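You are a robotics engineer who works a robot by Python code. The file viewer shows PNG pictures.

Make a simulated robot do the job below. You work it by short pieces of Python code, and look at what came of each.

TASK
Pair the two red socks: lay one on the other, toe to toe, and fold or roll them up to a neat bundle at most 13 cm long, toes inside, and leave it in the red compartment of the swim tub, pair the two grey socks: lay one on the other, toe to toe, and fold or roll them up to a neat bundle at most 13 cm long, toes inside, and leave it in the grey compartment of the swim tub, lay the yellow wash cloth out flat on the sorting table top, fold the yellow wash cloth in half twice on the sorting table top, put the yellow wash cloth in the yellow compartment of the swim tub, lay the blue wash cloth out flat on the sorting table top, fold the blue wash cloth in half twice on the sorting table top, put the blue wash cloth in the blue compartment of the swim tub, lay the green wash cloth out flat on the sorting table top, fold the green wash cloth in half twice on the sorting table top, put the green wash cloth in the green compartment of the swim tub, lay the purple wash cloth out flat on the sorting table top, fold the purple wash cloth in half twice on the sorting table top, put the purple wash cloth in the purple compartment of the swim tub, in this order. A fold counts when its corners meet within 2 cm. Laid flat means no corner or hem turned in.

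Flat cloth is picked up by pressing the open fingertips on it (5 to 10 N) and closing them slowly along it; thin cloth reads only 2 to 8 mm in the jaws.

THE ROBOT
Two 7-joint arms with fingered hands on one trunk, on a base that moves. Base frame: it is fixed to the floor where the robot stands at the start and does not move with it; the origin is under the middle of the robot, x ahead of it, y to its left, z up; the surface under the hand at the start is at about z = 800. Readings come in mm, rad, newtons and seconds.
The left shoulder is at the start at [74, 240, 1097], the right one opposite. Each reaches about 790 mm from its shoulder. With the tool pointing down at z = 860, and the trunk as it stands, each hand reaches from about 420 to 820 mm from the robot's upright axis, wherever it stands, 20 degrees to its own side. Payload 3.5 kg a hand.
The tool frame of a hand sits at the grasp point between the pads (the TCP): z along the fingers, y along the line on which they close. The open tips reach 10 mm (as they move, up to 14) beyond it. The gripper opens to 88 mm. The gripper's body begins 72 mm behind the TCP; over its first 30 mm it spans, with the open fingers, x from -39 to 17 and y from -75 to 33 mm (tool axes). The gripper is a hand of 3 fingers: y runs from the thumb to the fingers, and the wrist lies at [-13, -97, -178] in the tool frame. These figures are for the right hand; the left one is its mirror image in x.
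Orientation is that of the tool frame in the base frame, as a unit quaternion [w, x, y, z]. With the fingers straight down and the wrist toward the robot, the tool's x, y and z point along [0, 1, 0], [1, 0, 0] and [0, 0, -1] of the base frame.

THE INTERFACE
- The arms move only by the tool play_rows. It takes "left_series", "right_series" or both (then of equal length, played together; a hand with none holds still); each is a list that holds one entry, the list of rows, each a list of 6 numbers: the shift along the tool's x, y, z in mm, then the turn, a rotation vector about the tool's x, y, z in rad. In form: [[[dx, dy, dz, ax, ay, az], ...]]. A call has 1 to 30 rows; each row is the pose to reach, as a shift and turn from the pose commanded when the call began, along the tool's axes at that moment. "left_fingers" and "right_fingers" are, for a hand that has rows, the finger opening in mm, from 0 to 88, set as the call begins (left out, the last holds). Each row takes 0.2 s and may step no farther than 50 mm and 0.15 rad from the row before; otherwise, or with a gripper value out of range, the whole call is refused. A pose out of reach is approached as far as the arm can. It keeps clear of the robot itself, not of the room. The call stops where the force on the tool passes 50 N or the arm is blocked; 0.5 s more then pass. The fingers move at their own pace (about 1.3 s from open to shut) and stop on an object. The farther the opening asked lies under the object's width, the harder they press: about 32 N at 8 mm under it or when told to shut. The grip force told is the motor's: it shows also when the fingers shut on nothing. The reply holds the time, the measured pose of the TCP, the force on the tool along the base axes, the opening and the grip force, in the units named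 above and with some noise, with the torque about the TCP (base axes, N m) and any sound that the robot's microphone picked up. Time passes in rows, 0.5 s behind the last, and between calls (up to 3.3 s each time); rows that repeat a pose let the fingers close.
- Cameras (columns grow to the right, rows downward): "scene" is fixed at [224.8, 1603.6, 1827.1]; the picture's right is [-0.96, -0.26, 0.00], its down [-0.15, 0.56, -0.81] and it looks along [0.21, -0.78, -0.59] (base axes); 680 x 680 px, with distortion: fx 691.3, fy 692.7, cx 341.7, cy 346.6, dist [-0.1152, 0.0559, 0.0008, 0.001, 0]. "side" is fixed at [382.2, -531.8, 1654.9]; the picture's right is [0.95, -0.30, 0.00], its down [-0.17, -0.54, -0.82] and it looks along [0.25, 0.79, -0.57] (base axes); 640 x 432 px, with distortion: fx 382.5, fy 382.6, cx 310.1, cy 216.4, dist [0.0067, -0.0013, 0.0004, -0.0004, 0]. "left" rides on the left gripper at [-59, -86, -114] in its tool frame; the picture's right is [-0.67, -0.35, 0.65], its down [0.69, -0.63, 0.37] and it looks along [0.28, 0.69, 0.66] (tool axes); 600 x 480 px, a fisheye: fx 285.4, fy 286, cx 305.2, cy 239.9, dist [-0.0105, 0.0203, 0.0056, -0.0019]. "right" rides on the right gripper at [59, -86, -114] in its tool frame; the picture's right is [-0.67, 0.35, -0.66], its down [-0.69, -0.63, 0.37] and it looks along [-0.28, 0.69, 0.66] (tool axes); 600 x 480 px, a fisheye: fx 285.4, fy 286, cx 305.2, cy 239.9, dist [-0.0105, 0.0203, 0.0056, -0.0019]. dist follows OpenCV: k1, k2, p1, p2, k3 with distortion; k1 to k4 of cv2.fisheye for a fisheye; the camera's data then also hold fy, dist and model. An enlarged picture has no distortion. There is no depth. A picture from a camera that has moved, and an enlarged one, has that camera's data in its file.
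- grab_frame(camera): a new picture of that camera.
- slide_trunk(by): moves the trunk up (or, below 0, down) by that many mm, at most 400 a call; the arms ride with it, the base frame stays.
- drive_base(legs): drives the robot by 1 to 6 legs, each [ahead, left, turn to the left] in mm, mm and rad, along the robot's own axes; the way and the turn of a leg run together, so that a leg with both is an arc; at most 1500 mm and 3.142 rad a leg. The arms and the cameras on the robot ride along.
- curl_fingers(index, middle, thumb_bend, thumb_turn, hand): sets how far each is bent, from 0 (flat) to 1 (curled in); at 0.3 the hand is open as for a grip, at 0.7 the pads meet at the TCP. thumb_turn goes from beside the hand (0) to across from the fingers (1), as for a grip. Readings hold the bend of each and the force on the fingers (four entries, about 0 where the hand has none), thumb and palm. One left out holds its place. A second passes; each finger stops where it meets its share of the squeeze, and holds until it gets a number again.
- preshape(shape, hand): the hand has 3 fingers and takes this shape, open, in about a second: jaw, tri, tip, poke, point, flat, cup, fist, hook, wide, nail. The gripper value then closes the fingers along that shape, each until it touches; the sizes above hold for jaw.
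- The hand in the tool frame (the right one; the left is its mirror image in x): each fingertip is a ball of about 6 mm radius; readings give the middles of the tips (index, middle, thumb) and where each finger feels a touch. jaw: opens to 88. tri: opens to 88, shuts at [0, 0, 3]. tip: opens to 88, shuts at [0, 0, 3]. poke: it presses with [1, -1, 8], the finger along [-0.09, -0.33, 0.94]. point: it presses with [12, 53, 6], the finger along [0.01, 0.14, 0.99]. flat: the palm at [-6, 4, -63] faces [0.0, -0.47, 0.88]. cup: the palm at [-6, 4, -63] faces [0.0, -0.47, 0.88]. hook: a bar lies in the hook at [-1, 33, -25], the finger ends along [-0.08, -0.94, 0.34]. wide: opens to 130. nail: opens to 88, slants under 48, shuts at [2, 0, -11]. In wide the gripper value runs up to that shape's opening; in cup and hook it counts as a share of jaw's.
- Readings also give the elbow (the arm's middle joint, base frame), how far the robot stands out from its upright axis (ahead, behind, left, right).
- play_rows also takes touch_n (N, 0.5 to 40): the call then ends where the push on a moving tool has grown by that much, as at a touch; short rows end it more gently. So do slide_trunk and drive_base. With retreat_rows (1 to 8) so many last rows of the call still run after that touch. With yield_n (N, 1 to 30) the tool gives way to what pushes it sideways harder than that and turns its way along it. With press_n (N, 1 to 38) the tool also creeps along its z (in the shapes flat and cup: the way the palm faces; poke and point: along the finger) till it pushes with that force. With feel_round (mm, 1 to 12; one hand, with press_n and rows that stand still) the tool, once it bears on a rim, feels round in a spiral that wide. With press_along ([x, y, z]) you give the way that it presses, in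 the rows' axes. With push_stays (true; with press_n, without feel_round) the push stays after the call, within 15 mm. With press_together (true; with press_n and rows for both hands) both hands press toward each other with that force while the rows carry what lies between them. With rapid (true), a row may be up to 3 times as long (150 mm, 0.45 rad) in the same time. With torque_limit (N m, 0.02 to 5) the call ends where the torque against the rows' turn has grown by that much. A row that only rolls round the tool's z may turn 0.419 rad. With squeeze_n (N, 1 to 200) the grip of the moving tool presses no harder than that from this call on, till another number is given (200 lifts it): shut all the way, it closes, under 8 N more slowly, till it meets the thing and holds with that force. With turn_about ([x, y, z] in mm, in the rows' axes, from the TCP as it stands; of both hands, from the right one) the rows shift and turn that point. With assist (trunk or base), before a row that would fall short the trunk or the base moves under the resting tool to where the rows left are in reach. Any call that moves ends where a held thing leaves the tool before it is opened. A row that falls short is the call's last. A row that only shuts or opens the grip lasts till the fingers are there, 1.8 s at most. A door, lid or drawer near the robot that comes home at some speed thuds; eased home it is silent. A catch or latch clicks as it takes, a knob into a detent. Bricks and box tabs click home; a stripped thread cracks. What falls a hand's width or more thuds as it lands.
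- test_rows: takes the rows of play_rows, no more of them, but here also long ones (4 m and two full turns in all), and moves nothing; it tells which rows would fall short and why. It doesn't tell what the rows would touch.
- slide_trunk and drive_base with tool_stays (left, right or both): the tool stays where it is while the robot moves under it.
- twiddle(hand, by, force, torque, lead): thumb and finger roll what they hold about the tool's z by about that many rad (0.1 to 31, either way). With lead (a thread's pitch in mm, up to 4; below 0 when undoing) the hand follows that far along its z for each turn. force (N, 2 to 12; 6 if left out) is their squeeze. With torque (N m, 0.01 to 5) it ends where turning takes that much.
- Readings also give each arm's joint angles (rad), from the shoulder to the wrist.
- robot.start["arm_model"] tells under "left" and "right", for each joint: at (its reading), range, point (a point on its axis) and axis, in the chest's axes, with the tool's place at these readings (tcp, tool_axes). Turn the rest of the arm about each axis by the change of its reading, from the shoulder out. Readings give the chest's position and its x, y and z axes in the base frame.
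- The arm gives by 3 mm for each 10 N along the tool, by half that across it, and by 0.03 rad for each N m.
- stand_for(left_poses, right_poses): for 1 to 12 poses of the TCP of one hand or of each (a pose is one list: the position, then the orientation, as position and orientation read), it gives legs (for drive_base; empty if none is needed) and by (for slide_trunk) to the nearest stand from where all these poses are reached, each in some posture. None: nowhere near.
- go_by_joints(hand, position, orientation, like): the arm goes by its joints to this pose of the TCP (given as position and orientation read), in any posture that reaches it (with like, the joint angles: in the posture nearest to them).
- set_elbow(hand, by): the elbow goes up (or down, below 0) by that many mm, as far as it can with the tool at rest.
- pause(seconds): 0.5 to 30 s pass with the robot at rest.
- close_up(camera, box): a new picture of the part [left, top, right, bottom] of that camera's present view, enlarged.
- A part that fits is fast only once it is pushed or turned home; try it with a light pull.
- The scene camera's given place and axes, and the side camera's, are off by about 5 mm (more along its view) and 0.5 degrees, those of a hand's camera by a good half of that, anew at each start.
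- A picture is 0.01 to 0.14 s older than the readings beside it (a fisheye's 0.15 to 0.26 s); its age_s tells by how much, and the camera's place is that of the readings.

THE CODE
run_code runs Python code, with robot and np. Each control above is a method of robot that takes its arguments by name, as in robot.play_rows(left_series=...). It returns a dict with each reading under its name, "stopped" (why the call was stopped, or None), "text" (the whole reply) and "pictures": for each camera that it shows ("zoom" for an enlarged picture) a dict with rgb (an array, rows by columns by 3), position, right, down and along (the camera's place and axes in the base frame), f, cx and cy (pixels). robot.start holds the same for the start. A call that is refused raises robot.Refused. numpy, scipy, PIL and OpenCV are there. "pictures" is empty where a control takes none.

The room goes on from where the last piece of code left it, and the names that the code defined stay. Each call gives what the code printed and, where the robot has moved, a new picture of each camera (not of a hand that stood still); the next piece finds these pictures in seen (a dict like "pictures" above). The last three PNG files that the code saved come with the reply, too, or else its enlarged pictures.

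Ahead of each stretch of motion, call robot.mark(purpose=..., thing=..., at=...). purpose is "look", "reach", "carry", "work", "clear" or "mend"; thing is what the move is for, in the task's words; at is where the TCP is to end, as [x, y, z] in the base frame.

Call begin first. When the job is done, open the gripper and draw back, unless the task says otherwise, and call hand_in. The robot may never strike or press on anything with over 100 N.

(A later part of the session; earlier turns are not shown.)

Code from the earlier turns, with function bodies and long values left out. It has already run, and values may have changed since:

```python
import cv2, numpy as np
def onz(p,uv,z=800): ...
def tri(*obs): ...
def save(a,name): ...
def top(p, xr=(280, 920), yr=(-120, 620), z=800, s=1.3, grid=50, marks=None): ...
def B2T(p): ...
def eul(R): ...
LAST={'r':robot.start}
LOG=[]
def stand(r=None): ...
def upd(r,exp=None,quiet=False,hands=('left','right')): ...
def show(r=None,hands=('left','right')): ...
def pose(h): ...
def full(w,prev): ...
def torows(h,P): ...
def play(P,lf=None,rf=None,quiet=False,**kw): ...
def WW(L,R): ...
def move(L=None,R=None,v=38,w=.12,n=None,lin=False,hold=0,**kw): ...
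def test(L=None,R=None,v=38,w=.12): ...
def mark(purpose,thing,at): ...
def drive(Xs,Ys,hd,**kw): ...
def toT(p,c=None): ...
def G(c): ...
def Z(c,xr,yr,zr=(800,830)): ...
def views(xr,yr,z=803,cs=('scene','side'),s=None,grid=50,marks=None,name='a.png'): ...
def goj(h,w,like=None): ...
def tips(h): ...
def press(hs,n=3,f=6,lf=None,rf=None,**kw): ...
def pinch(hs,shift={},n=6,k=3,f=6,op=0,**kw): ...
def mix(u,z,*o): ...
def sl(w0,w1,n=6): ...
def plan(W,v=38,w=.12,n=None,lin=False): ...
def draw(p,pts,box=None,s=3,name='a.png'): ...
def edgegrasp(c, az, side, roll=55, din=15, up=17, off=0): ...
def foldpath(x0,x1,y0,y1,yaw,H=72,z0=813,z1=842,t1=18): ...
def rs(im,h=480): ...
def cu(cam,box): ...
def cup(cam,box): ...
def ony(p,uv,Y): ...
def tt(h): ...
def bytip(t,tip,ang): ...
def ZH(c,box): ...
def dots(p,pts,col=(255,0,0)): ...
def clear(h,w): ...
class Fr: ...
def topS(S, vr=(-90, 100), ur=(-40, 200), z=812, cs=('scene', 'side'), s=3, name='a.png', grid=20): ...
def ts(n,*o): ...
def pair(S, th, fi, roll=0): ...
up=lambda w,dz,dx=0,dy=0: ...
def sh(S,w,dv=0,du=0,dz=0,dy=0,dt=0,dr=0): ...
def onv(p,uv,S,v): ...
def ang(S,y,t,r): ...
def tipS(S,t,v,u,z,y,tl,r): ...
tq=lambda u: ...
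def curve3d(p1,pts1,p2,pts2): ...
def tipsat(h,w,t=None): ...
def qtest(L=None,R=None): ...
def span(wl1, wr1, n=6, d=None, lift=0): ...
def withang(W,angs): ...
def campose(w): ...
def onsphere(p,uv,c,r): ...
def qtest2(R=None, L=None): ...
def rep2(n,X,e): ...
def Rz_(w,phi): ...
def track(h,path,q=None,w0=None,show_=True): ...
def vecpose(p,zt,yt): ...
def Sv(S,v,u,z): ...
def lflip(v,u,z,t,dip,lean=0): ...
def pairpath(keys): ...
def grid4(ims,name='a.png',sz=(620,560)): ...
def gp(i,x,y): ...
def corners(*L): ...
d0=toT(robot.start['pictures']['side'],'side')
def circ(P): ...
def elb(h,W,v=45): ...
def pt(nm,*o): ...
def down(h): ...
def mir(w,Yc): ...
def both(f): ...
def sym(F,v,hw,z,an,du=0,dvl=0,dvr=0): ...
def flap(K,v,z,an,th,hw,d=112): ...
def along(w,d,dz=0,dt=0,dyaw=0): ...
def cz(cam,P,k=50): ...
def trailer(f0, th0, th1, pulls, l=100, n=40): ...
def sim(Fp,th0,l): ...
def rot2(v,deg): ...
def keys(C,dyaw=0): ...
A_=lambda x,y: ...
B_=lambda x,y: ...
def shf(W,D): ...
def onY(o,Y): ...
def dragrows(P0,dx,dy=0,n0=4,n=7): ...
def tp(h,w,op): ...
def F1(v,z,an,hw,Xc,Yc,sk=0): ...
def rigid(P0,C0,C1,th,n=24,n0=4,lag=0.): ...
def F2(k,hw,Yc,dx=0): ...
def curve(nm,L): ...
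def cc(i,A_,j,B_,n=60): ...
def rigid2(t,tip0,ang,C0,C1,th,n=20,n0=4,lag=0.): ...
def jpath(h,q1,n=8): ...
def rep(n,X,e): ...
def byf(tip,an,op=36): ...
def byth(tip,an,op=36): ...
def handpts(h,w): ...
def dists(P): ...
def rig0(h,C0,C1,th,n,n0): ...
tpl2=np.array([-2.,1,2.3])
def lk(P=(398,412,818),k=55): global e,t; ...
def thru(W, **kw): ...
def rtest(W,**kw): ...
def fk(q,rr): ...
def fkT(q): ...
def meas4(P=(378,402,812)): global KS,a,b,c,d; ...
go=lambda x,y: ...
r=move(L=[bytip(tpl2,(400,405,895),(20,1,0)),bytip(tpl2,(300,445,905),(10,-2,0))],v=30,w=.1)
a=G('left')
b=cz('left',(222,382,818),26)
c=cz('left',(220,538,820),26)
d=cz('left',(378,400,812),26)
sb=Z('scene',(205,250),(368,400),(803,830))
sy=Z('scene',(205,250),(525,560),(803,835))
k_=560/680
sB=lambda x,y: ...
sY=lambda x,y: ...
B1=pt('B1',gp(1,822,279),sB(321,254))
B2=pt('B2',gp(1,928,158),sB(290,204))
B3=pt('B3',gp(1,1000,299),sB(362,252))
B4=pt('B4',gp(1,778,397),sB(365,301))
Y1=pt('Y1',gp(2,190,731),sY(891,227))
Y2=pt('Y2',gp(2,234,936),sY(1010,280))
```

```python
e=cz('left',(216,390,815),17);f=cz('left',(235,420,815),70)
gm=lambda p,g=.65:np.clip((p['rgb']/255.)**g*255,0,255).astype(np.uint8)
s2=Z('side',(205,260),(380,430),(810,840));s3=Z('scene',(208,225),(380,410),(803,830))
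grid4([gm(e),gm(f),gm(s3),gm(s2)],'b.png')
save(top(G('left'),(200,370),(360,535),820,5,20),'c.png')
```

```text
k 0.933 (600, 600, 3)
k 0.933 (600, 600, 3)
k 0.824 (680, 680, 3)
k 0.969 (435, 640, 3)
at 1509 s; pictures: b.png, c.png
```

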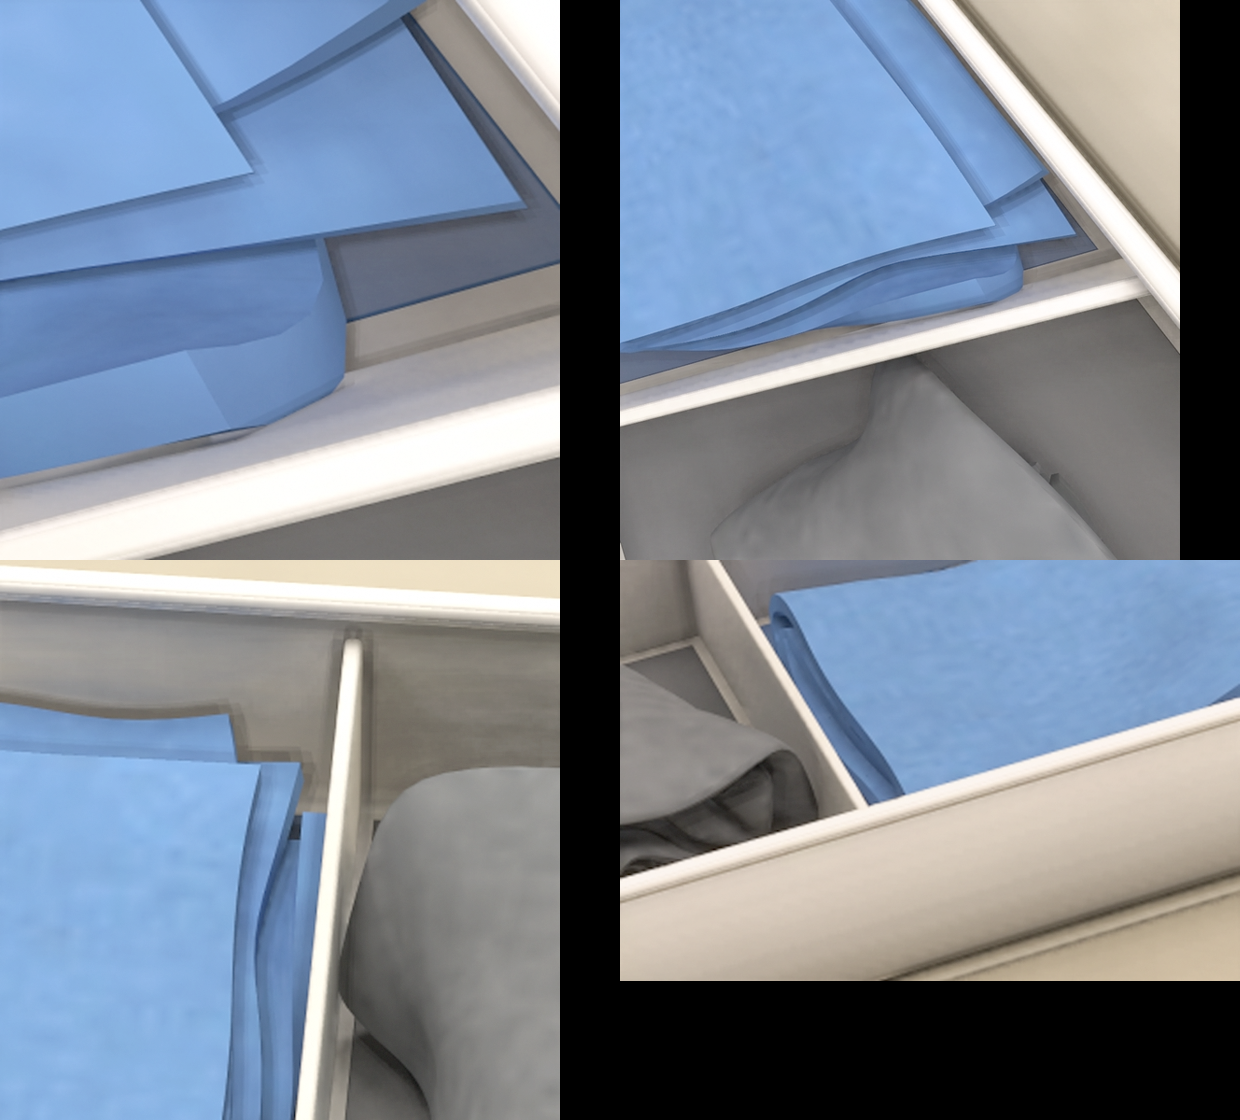

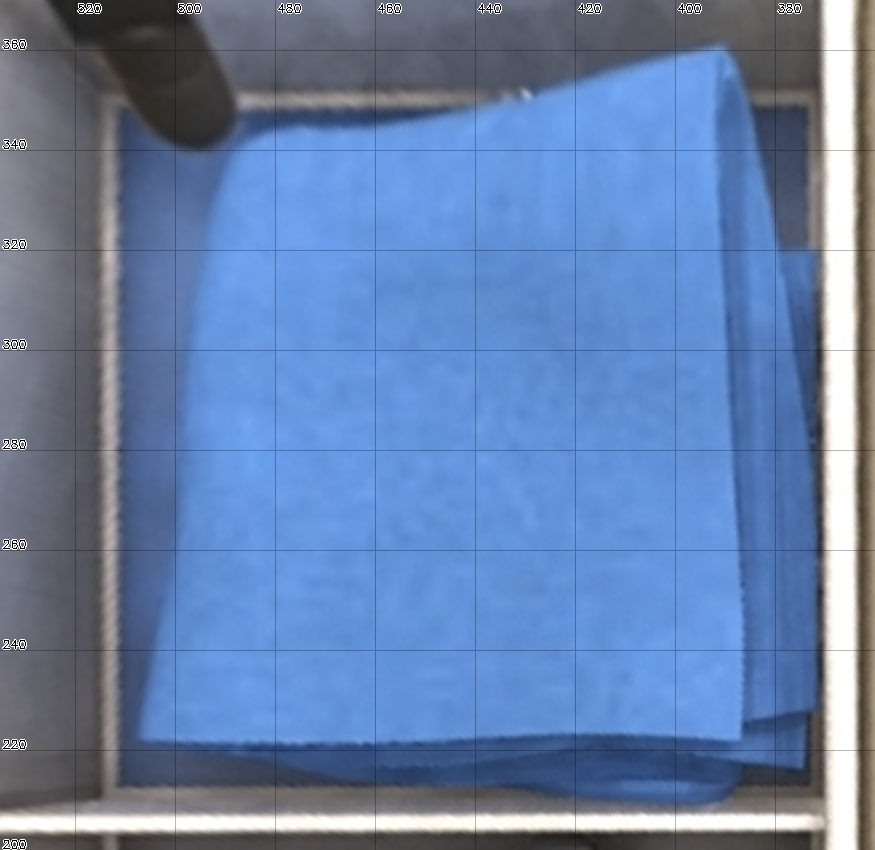

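```python
AN=(6,10,0)
W=[bytip(tpl2,(268,432,870),(8,5,0)),bytip(tpl2,(262,428,834),AN)]
print(rtest(W+[bytip(tpl2,(262,428,824),AN),bytip(tpl2,(248,409,824),AN)]))
mark('mend','blue wash cloth',bytip(tpl2,(248,409,826),AN))
r=move(L=W,v=18,w=.08);print(B2T(r['left_elbow']).round())
if not r['stopped'] and B2T(r['left_elbow'])[2]>930:
    P0=pose('left')
    r=play({'left':dragrows(P0,-13,-18,5,8)},press_n=3,press_along=down('left'));print(tips('left')[0],B2T(r['left_elbow']).round())
a=G('left');b=cz('left',(225,385,822),45);c=Z('scene',(205,365),(365,530),(800,860));d=Z('side',(205,365),(370,530),(803,860))
grid4([a,b,c,d]);KS=[min(620/p['rgb'].shape[1],560/p['rgb'].shape[0]) for p in (a,b,c,d)]
```

```text
every row is in reach
t 1510.2 stopped: None
  L [262.7 432.7 835.4] [ 5.9  9.9 -0.1] F [ 0.8  0.1 -0.4] open 102.7 grip 0.1 q [ 0.2  1.1 -0.1  1.8  1.  -1.1  0.8]
  > left joints allow a turn about the tool's z of: [4.363, -2.793]
[-146.  485.  982.]
t 1513.1 stopped: None
  L [250.5 415.9 825. ] [ 6.   9.9 -0.1] F [0.8 1.1 2.8] open 103.9 grip 0.1 q [ 0.2  1.1 -0.1  1.9  1.  -1.1  0.8]
  > left joints allow a turn about the tool's z of: [4.538, -2.967]
[253.9 415.8 822.9] [-161.  483.  973.]
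k 1.033 (480, 600, 3)
k 0.933 (600, 600, 3)
k 0.824 (680, 680, 3)
k 0.969 (435, 640, 3)
at 1513 s; pictures: scene, left, side, a.png
```

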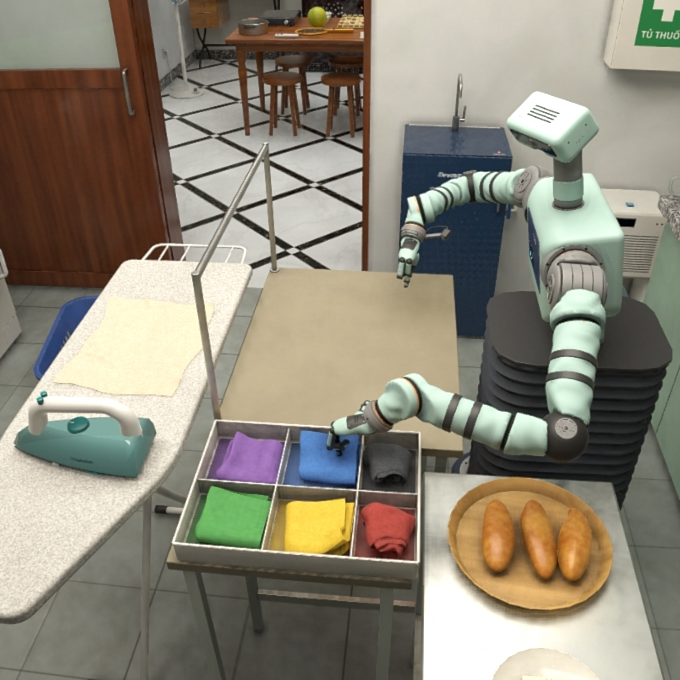

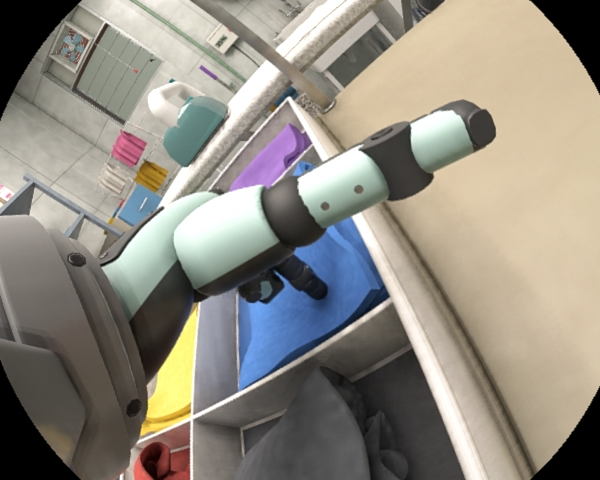

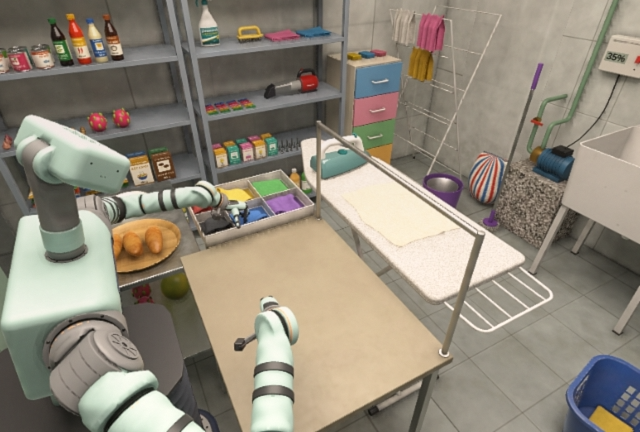

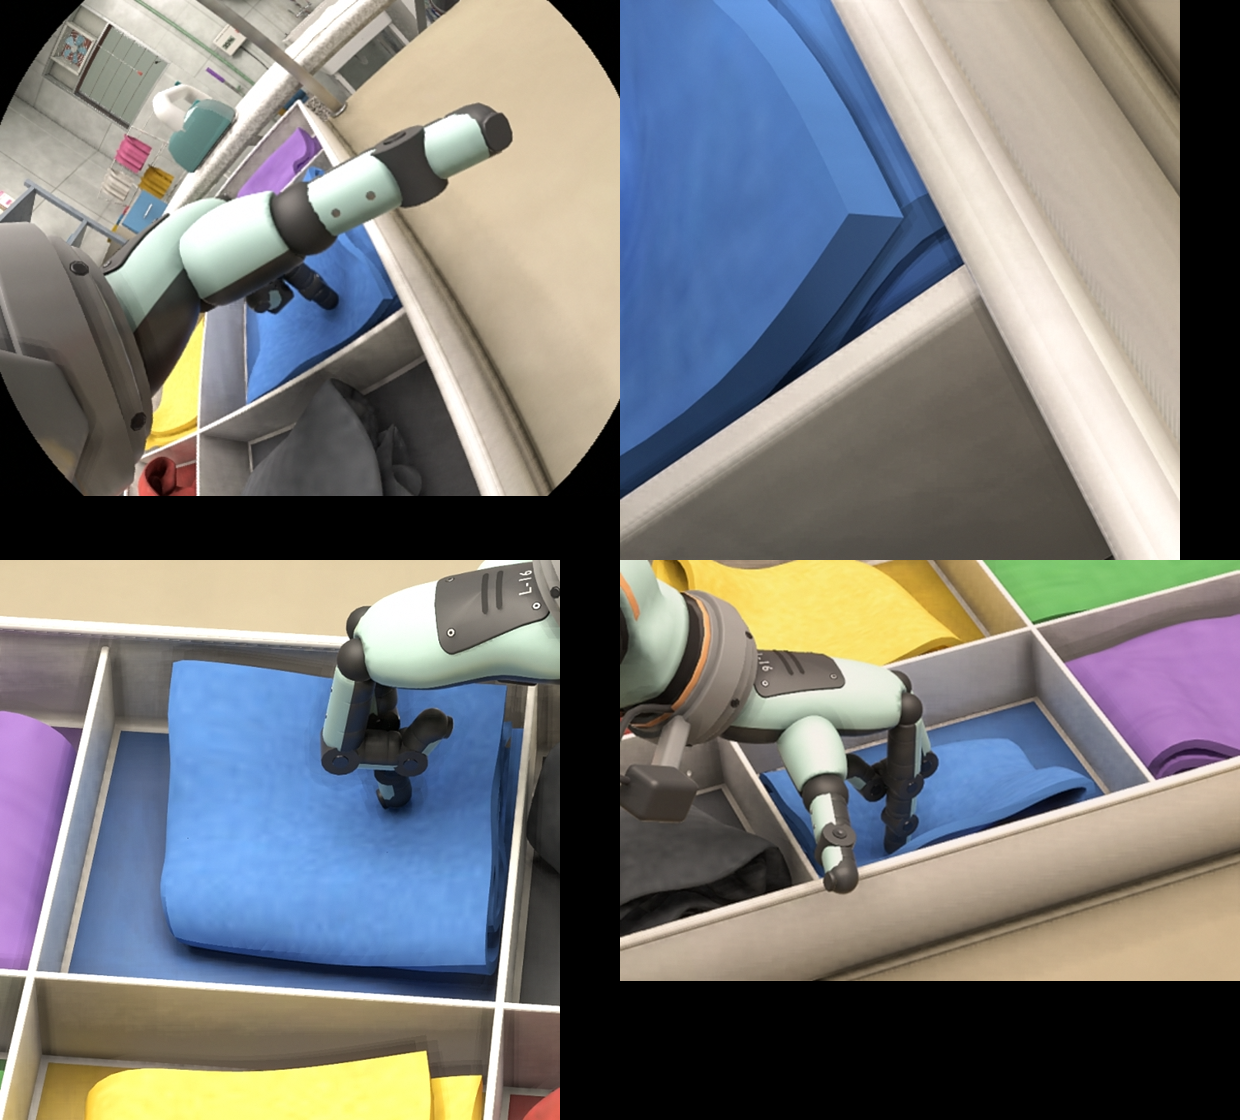

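```python
mark('clear','blue wash cloth',bytip(tpl2,(296,445,895),(10,-2,0)))
P1=pose('left')
r=thru([tuple(P1+[0,0,16,0,0,0]),bytip(tpl2,(262,422,865),(8,6,0)),bytip(tpl2,(298,447,893),(10,-2,0))],v=12,w=.08);print(tips('left')[0],B2T(r['left_elbow']).round())
a=G('left');b=cz('left',(218,381,825),22);c=Z('scene',(205,365),(365,530),(800,860));d=Z('scene',(205,240),(368,400),(810,840))
grid4([a,gm(b,.75),c,gm(d,.75)]);KS=[min(620/p['rgb'].shape[1],560/p['rgb'].shape[0]) for p in (a,b,c,d)]
```

```text
t 1514.2 stopped: stopped in row 4 (left hand): the held thing left the tool; the commanded pose is now the measured one
  L [250.2 416.  845.2] [6.1 9.9 0. ] F [-0.1 -0.5  0.1] open 102.3 grip 0.1 q [ 0.2  1.1 -0.   1.9  1.  -1.1  0.9]
  > left joints allow a turn about the tool's z of: [4.538, -2.967] | stopped in row 4 (left hand): the held thing left the tool; the commanded pose is now the measured one
t 1516.3 stopped: None
  L [299.  447.1 894.9] [ 9.9 -1.9 -0.1] F [ 0.  -0.3  0.3] open 102.2 grip 0.2 q [ 0.6  1.2 -0.2  1.6  1.4 -1.5  0.8]
  > left joints allow a turn about the tool's z of: [1.571, -1.571]
[299.3 445.  891.8] [ -75.  484. 1025.]
k 1.033 (480, 600, 3)
k 0.933 (600, 600, 3)
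k 0.824 (680, 680, 3)
k 0.824 (680, 680, 3)
at 1516 s; pictures: scene, left, side, a.png
```

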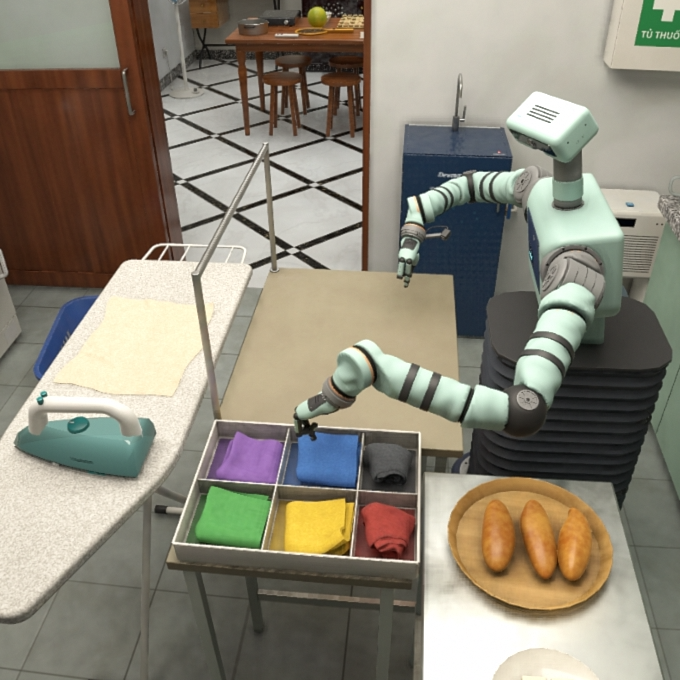

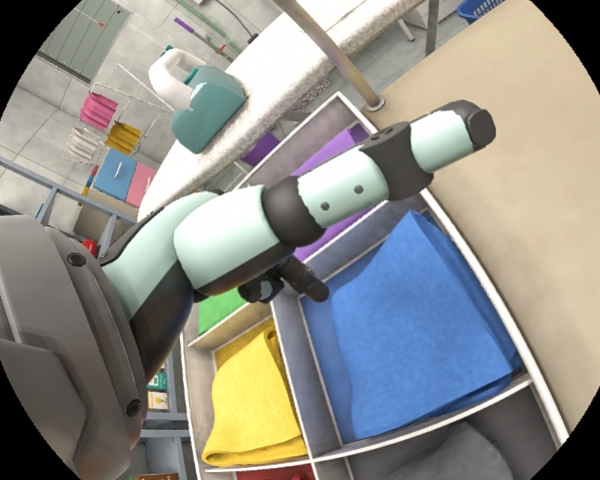

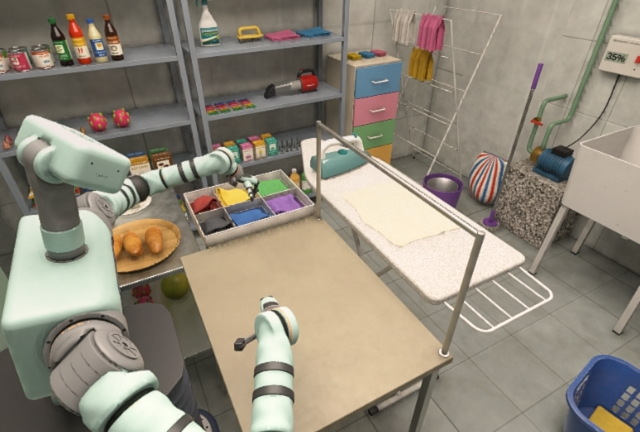

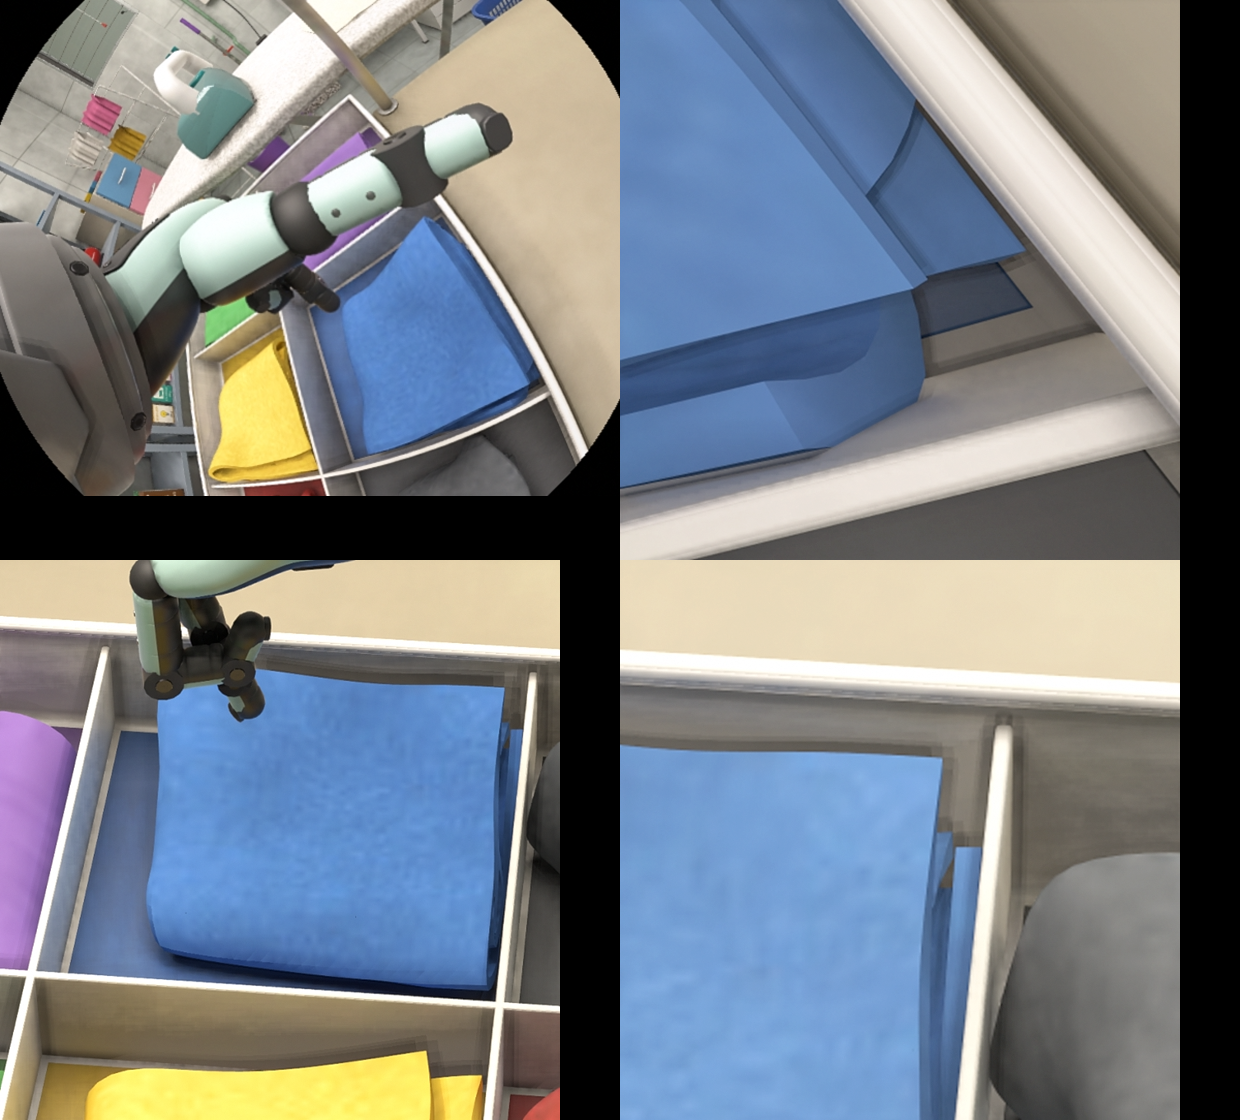

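```python
B1=pt('B1',gp(1,912,288),gp(3,942,758));B3=pt('B3',gp(1,1025,252),gp(3,952,833));B4=pt('B4',gp(1,764,381),gp(3,958,847))
for z in (810,815,820): print('B2',onz(*gp(1,917,103),z).round(1))
print('kink',onz(*gp(1,920,370),806).round(1),onz(*gp(1,912,290),805).round(1),b['position'])
f=cz('left',(250,385,820),60);save(gm(f,.7),'b.png')
save(top(G('left'),(200,370),(360,535),820,5,20),'c.png')
```

```text
B1 [217. 380. 841.] [0.3, 0.3]
B3 [216. 372. 816.] [0.2, 0.2]
B4 [214. 392. 833.] [0.1, 0.1]
B2 [226.9 371.2 810. ]
B2 [226.9 371.4 815. ]
B2 [226.9 371.5 820. ]
kink [209.7 383.9 806. ] [214.8 380.7 805. ] [ 227.2  375.7 1011.5]
at 1516 s; pictures: b.png, c.png
```

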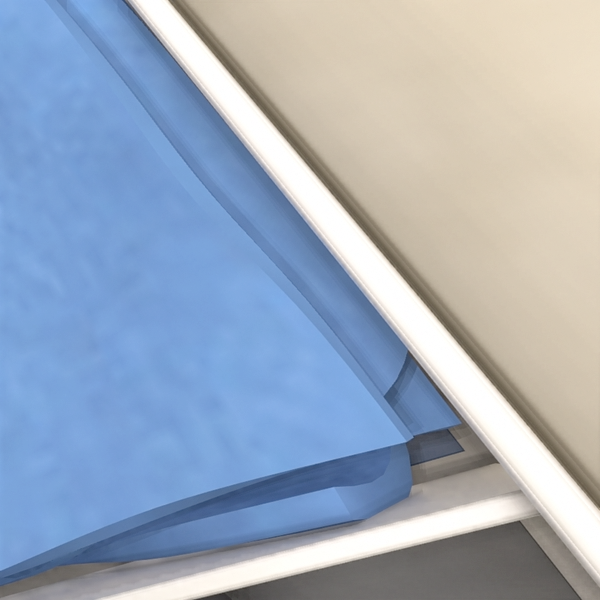

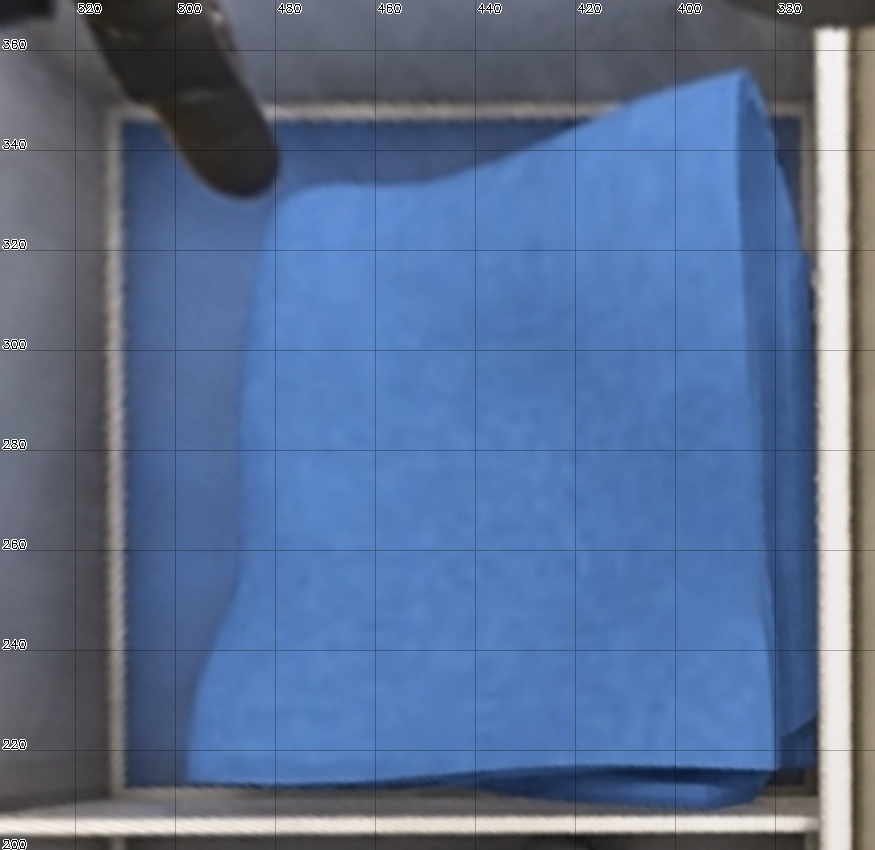

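```python
mark('mend','blue wash cloth',bytip(tpl2,(216,390,831),(0,4,0)))
r=robot.curl_fingers(middle=0.0,hand='left');LAST['r']=r
AN=(0,4,0)
W=[bytip(tpl2,(240,410,885),(4,2,0)),bytip(tpl2,(214,397,868),AN),bytip(tpl2,(214,396,856),AN)]
print(rtest(W+[bytip(tpl2,(217,389,830),AN)]))
r=move(L=W,v=16,w=.08);print(tips('left'),B2T(r['left_elbow']).round(),r['left_bend'])
a=G('left');b=cz('left',(216,392,838),36);c=Z('scene',(200,250),(370,420),(820,870));d=Z('side',(200,250),(375,420),(825,870))
grid4([a,gm(b,.75),c,d]);KS=[min(620/p['rgb'].shape[1],560/p['rgb'].shape[0]) for p in (a,b,c,d)]
```

```text
every row is in reach
t 1519.7 stopped: None
  L [213.  399.5 858.4] [-0.   3.9 -0. ] F [-0.2  0.3 -0.6] open 102.0 grip 0.1 q [ 0.1  1.2  0.   2.   1.2 -1.2  0.8]
  > left joints allow a turn about the tool's z of: [4.712, -1.396]
[[212.8 397.8 856.9]
 [301.5 408.2 881.9]
 [164.2 312.1 919.3]] [-171.  504. 1008.] [0.71, 0.0, 0.0, 0.1]
k 1.033 (480, 600, 3)
k 0.933 (600, 600, 3)
k 0.824 (680, 680, 3)
k 0.969 (435, 640, 3)
at 1520 s; pictures: scene, left, side, a.png
```

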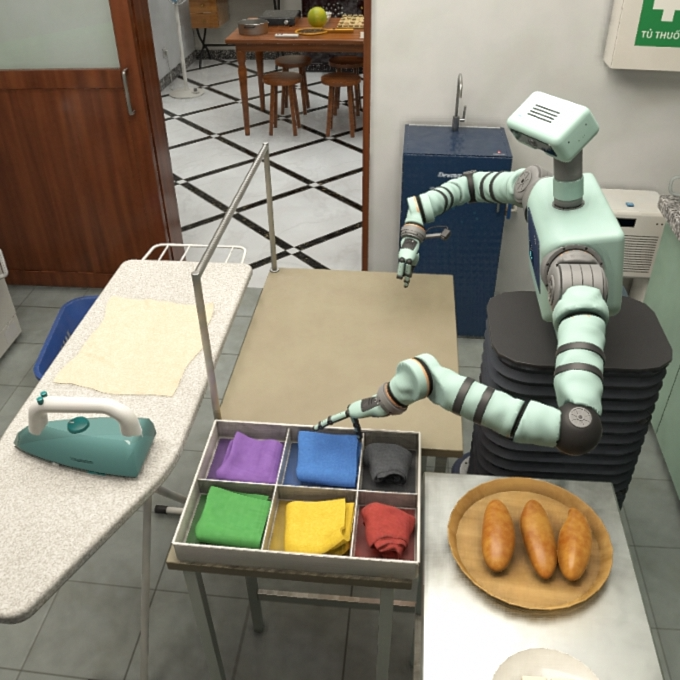

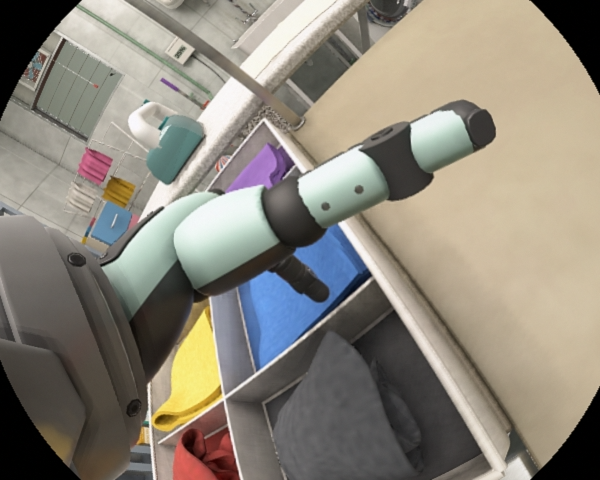

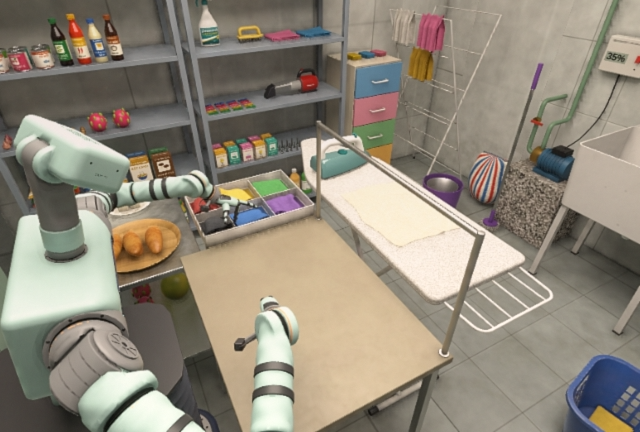

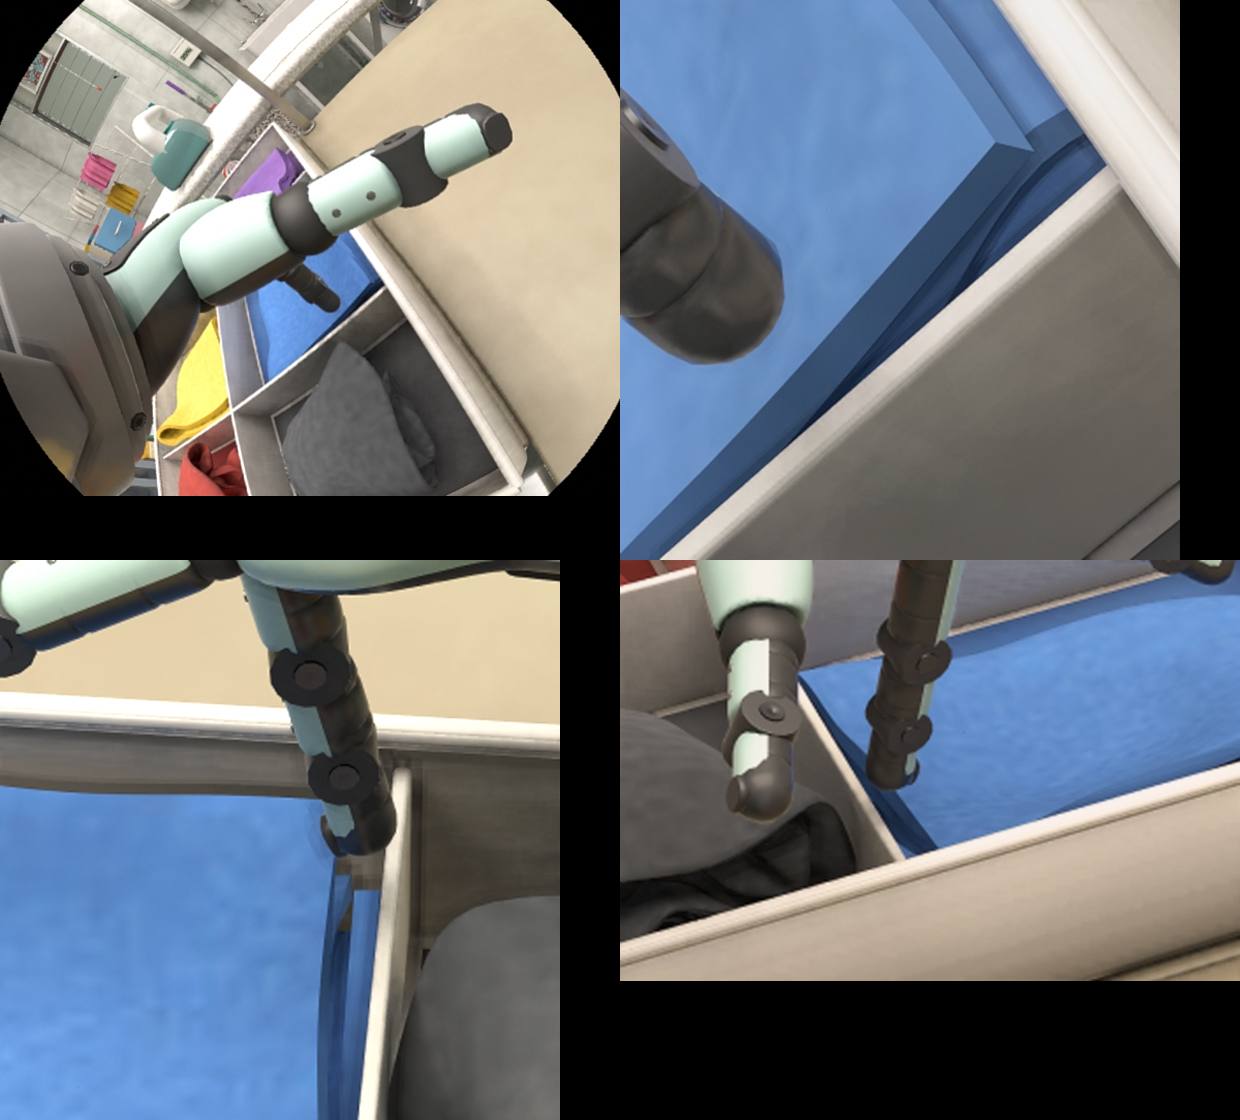

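```python
Pb=pt('ball',gp(1,712,293),gp(2,362,822));print('divider',onz(*gp(2,397,850),839).round(1),onz(*gp(2,384,850),839).round(1),onz(*gp(2,408,850),839).round(1),'B1',tri(gp(1,997,143),(d0,(0,0)))[0] if False else '')
dlt=Pb-tips('left')[0];print(dlt)
cam2rob=lambda p:np.array(p,float)-dlt
mark('work','blue wash cloth',bytip(tpl2,cam2rob((217,391,828)),AN))
W=[bytip(tpl2,cam2rob(p),AN) for p in [(213.5,400,847),(216.8,398.5,838),(217.2,395,832),(217.2,391,827.5)]]
r=move(L=W,n=12);print(tips('left')[0]+dlt)
a=G('left');b=cz('left',(220,385,832),36);c=Z('scene',(200,250),(370,420),(815,860));d=Z('scene',(205,365),(365,530),(800,860))
grid4([a,gm(b,.75),c,d]);KS=[min(620/p['rgb'].shape[1],560/p['rgb'].shape[0]) for p in (a,b,c,d)]
```

```text
ball [213. 399. 855.] [0.1, 0.1]
divider [207.5 388.4 839. ] [209.6 388.6 839. ] [205.7 388.2 839. ] B1 
[-0.1  0.9 -2.2]
t 1522.4 stopped: None
  L [214.4 393.9 833.2] [-0.   3.9 -0. ] F [0.7 0.8 0.4] open 102.2 grip 0.3 q [ 0.1  1.1 -0.   2.   1.2 -1.2  0.8]
  > left joints allow a turn about the tool's z of: [4.712, -1.396]
[214.2 392.8 828.4]
k 1.033 (480, 600, 3)
k 0.933 (600, 600, 3)
k 0.824 (680, 680, 3)
k 0.824 (680, 680, 3)
at 1522 s; pictures: scene, left, side, a.png
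```

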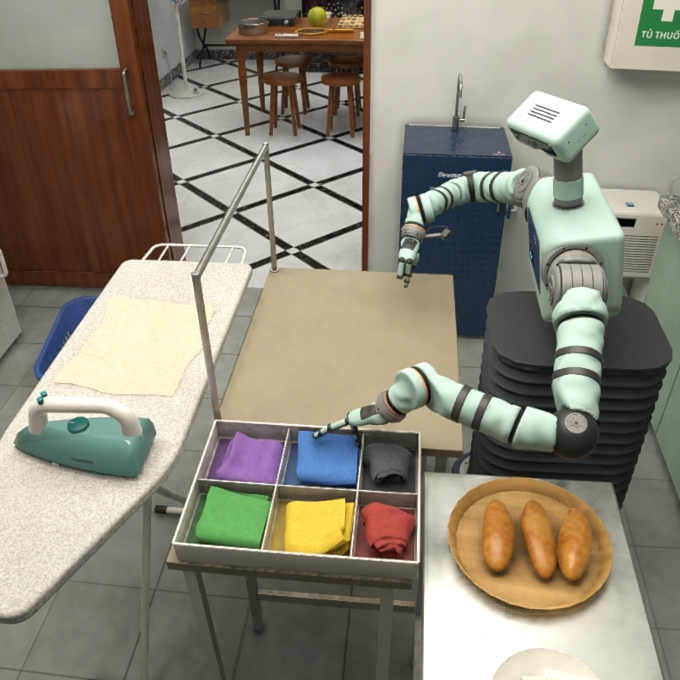

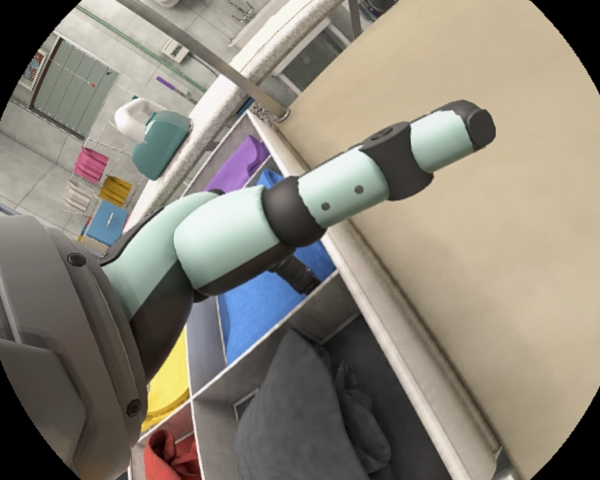

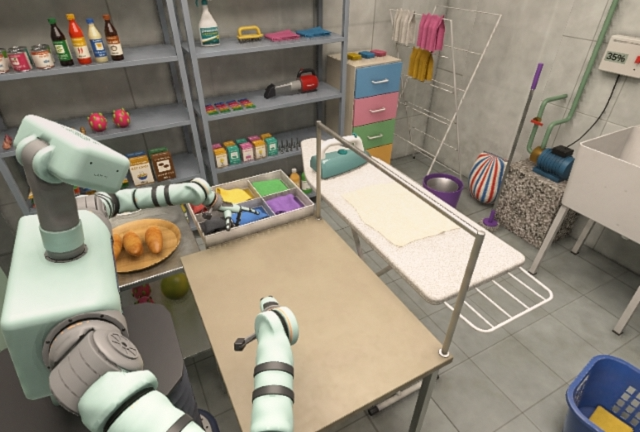

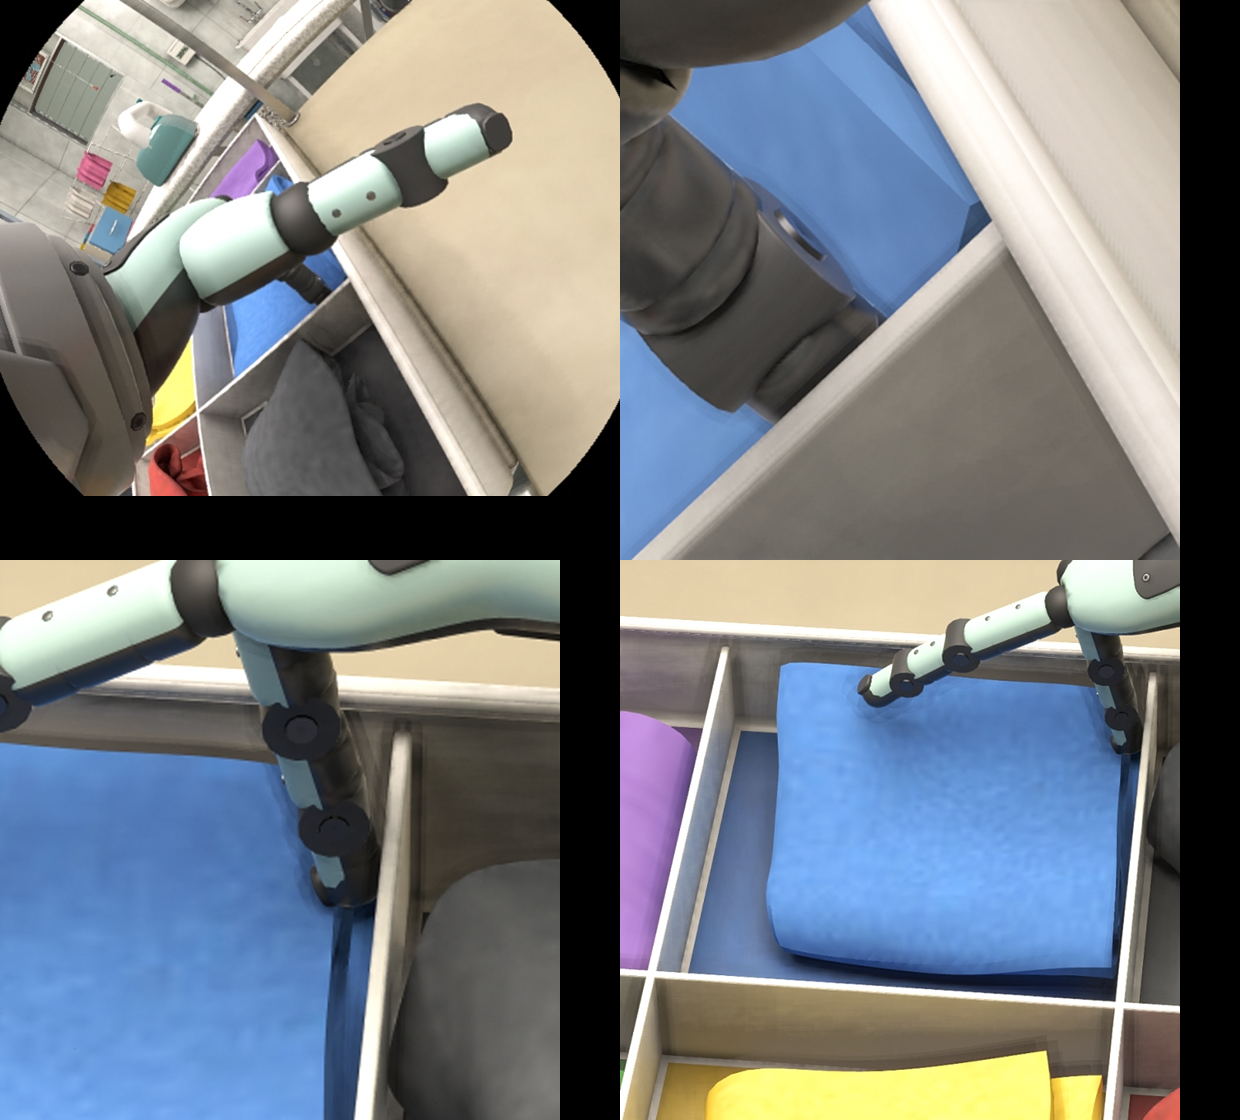

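```python
P0=pose('left');print(P0)
r=move(L=[tuple(P0+[1.5,-5,-2,0,0,0])],n=4,quiet=True);print(tips('left')[0]+dlt)
mark('clear','blue wash cloth',bytip(tpl2,(298,447,893),(10,-2,0)))
P1=pose('left')
r=thru([tuple(P1+[1,0,14,0,0,0]),tuple(P1+[4,2,32,0,0,0]),bytip(tpl2,(240,412,880),(4,2,0)),bytip(tpl2,(292,462,895),(10,-2,0))],v=12,w=.08);print(tips('left')[0],B2T(r['left_elbow']).round())
def measB():
    global a,b,c,d,KS
    a=G('left');b=cz('left',(218,381,825),22);c=Z('scene',(205,365),(365,530),(800,860));d=Z('scene',(205,240),(368,400),(810,840))
    grid4([a,gm(b,.75),c,gm(d,.75)]);KS=[min(620/p['rgb'].shape[1],560/p['rgb'].shape[0]) for p in (a,b,c,d)]
measB()
```

```text
[214.4 393.9 833.2   0.    4.    0. ]
[216.8 387.  827.4]
t 1525.1 stopped: stopped in row 5 (left hand): the held thing left the tool; the commanded pose is now the measured one
  L [219.7 389.  852.9] [-0.   3.9 -0. ] F [-0.1  0.5 -0.7] open 101.8 grip 0.1 q [ 0.2  1.2 -0.   2.   1.2 -1.2  0.8]
  > left joints allow a turn about the tool's z of: [4.712, -1.222] | stopped in row 5 (left hand): the held thing left the tool; the commanded pose is now the measured one
t 1527.9 stopped: None
  L [288.7 465.5 899.5] [ 9.8 -1.8 -0. ] F [-0.8 -0.5  0. ] open 101.8 grip 0.1 q [ 0.6  1.2 -0.2  1.6  1.4 -1.4  0.8]
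  > left joints allow a turn about the tool's z of: [1.571, -1.571]
[289.6 463.4 897.1] [ -87.  488. 1034.]
k 1.033 (480, 600, 3)
k 0.933 (600, 600, 3)
k 0.824 (680, 680, 3)
k 0.824 (680, 680, 3)
at 1528 s; pictures: scene, left, side, a.png
```

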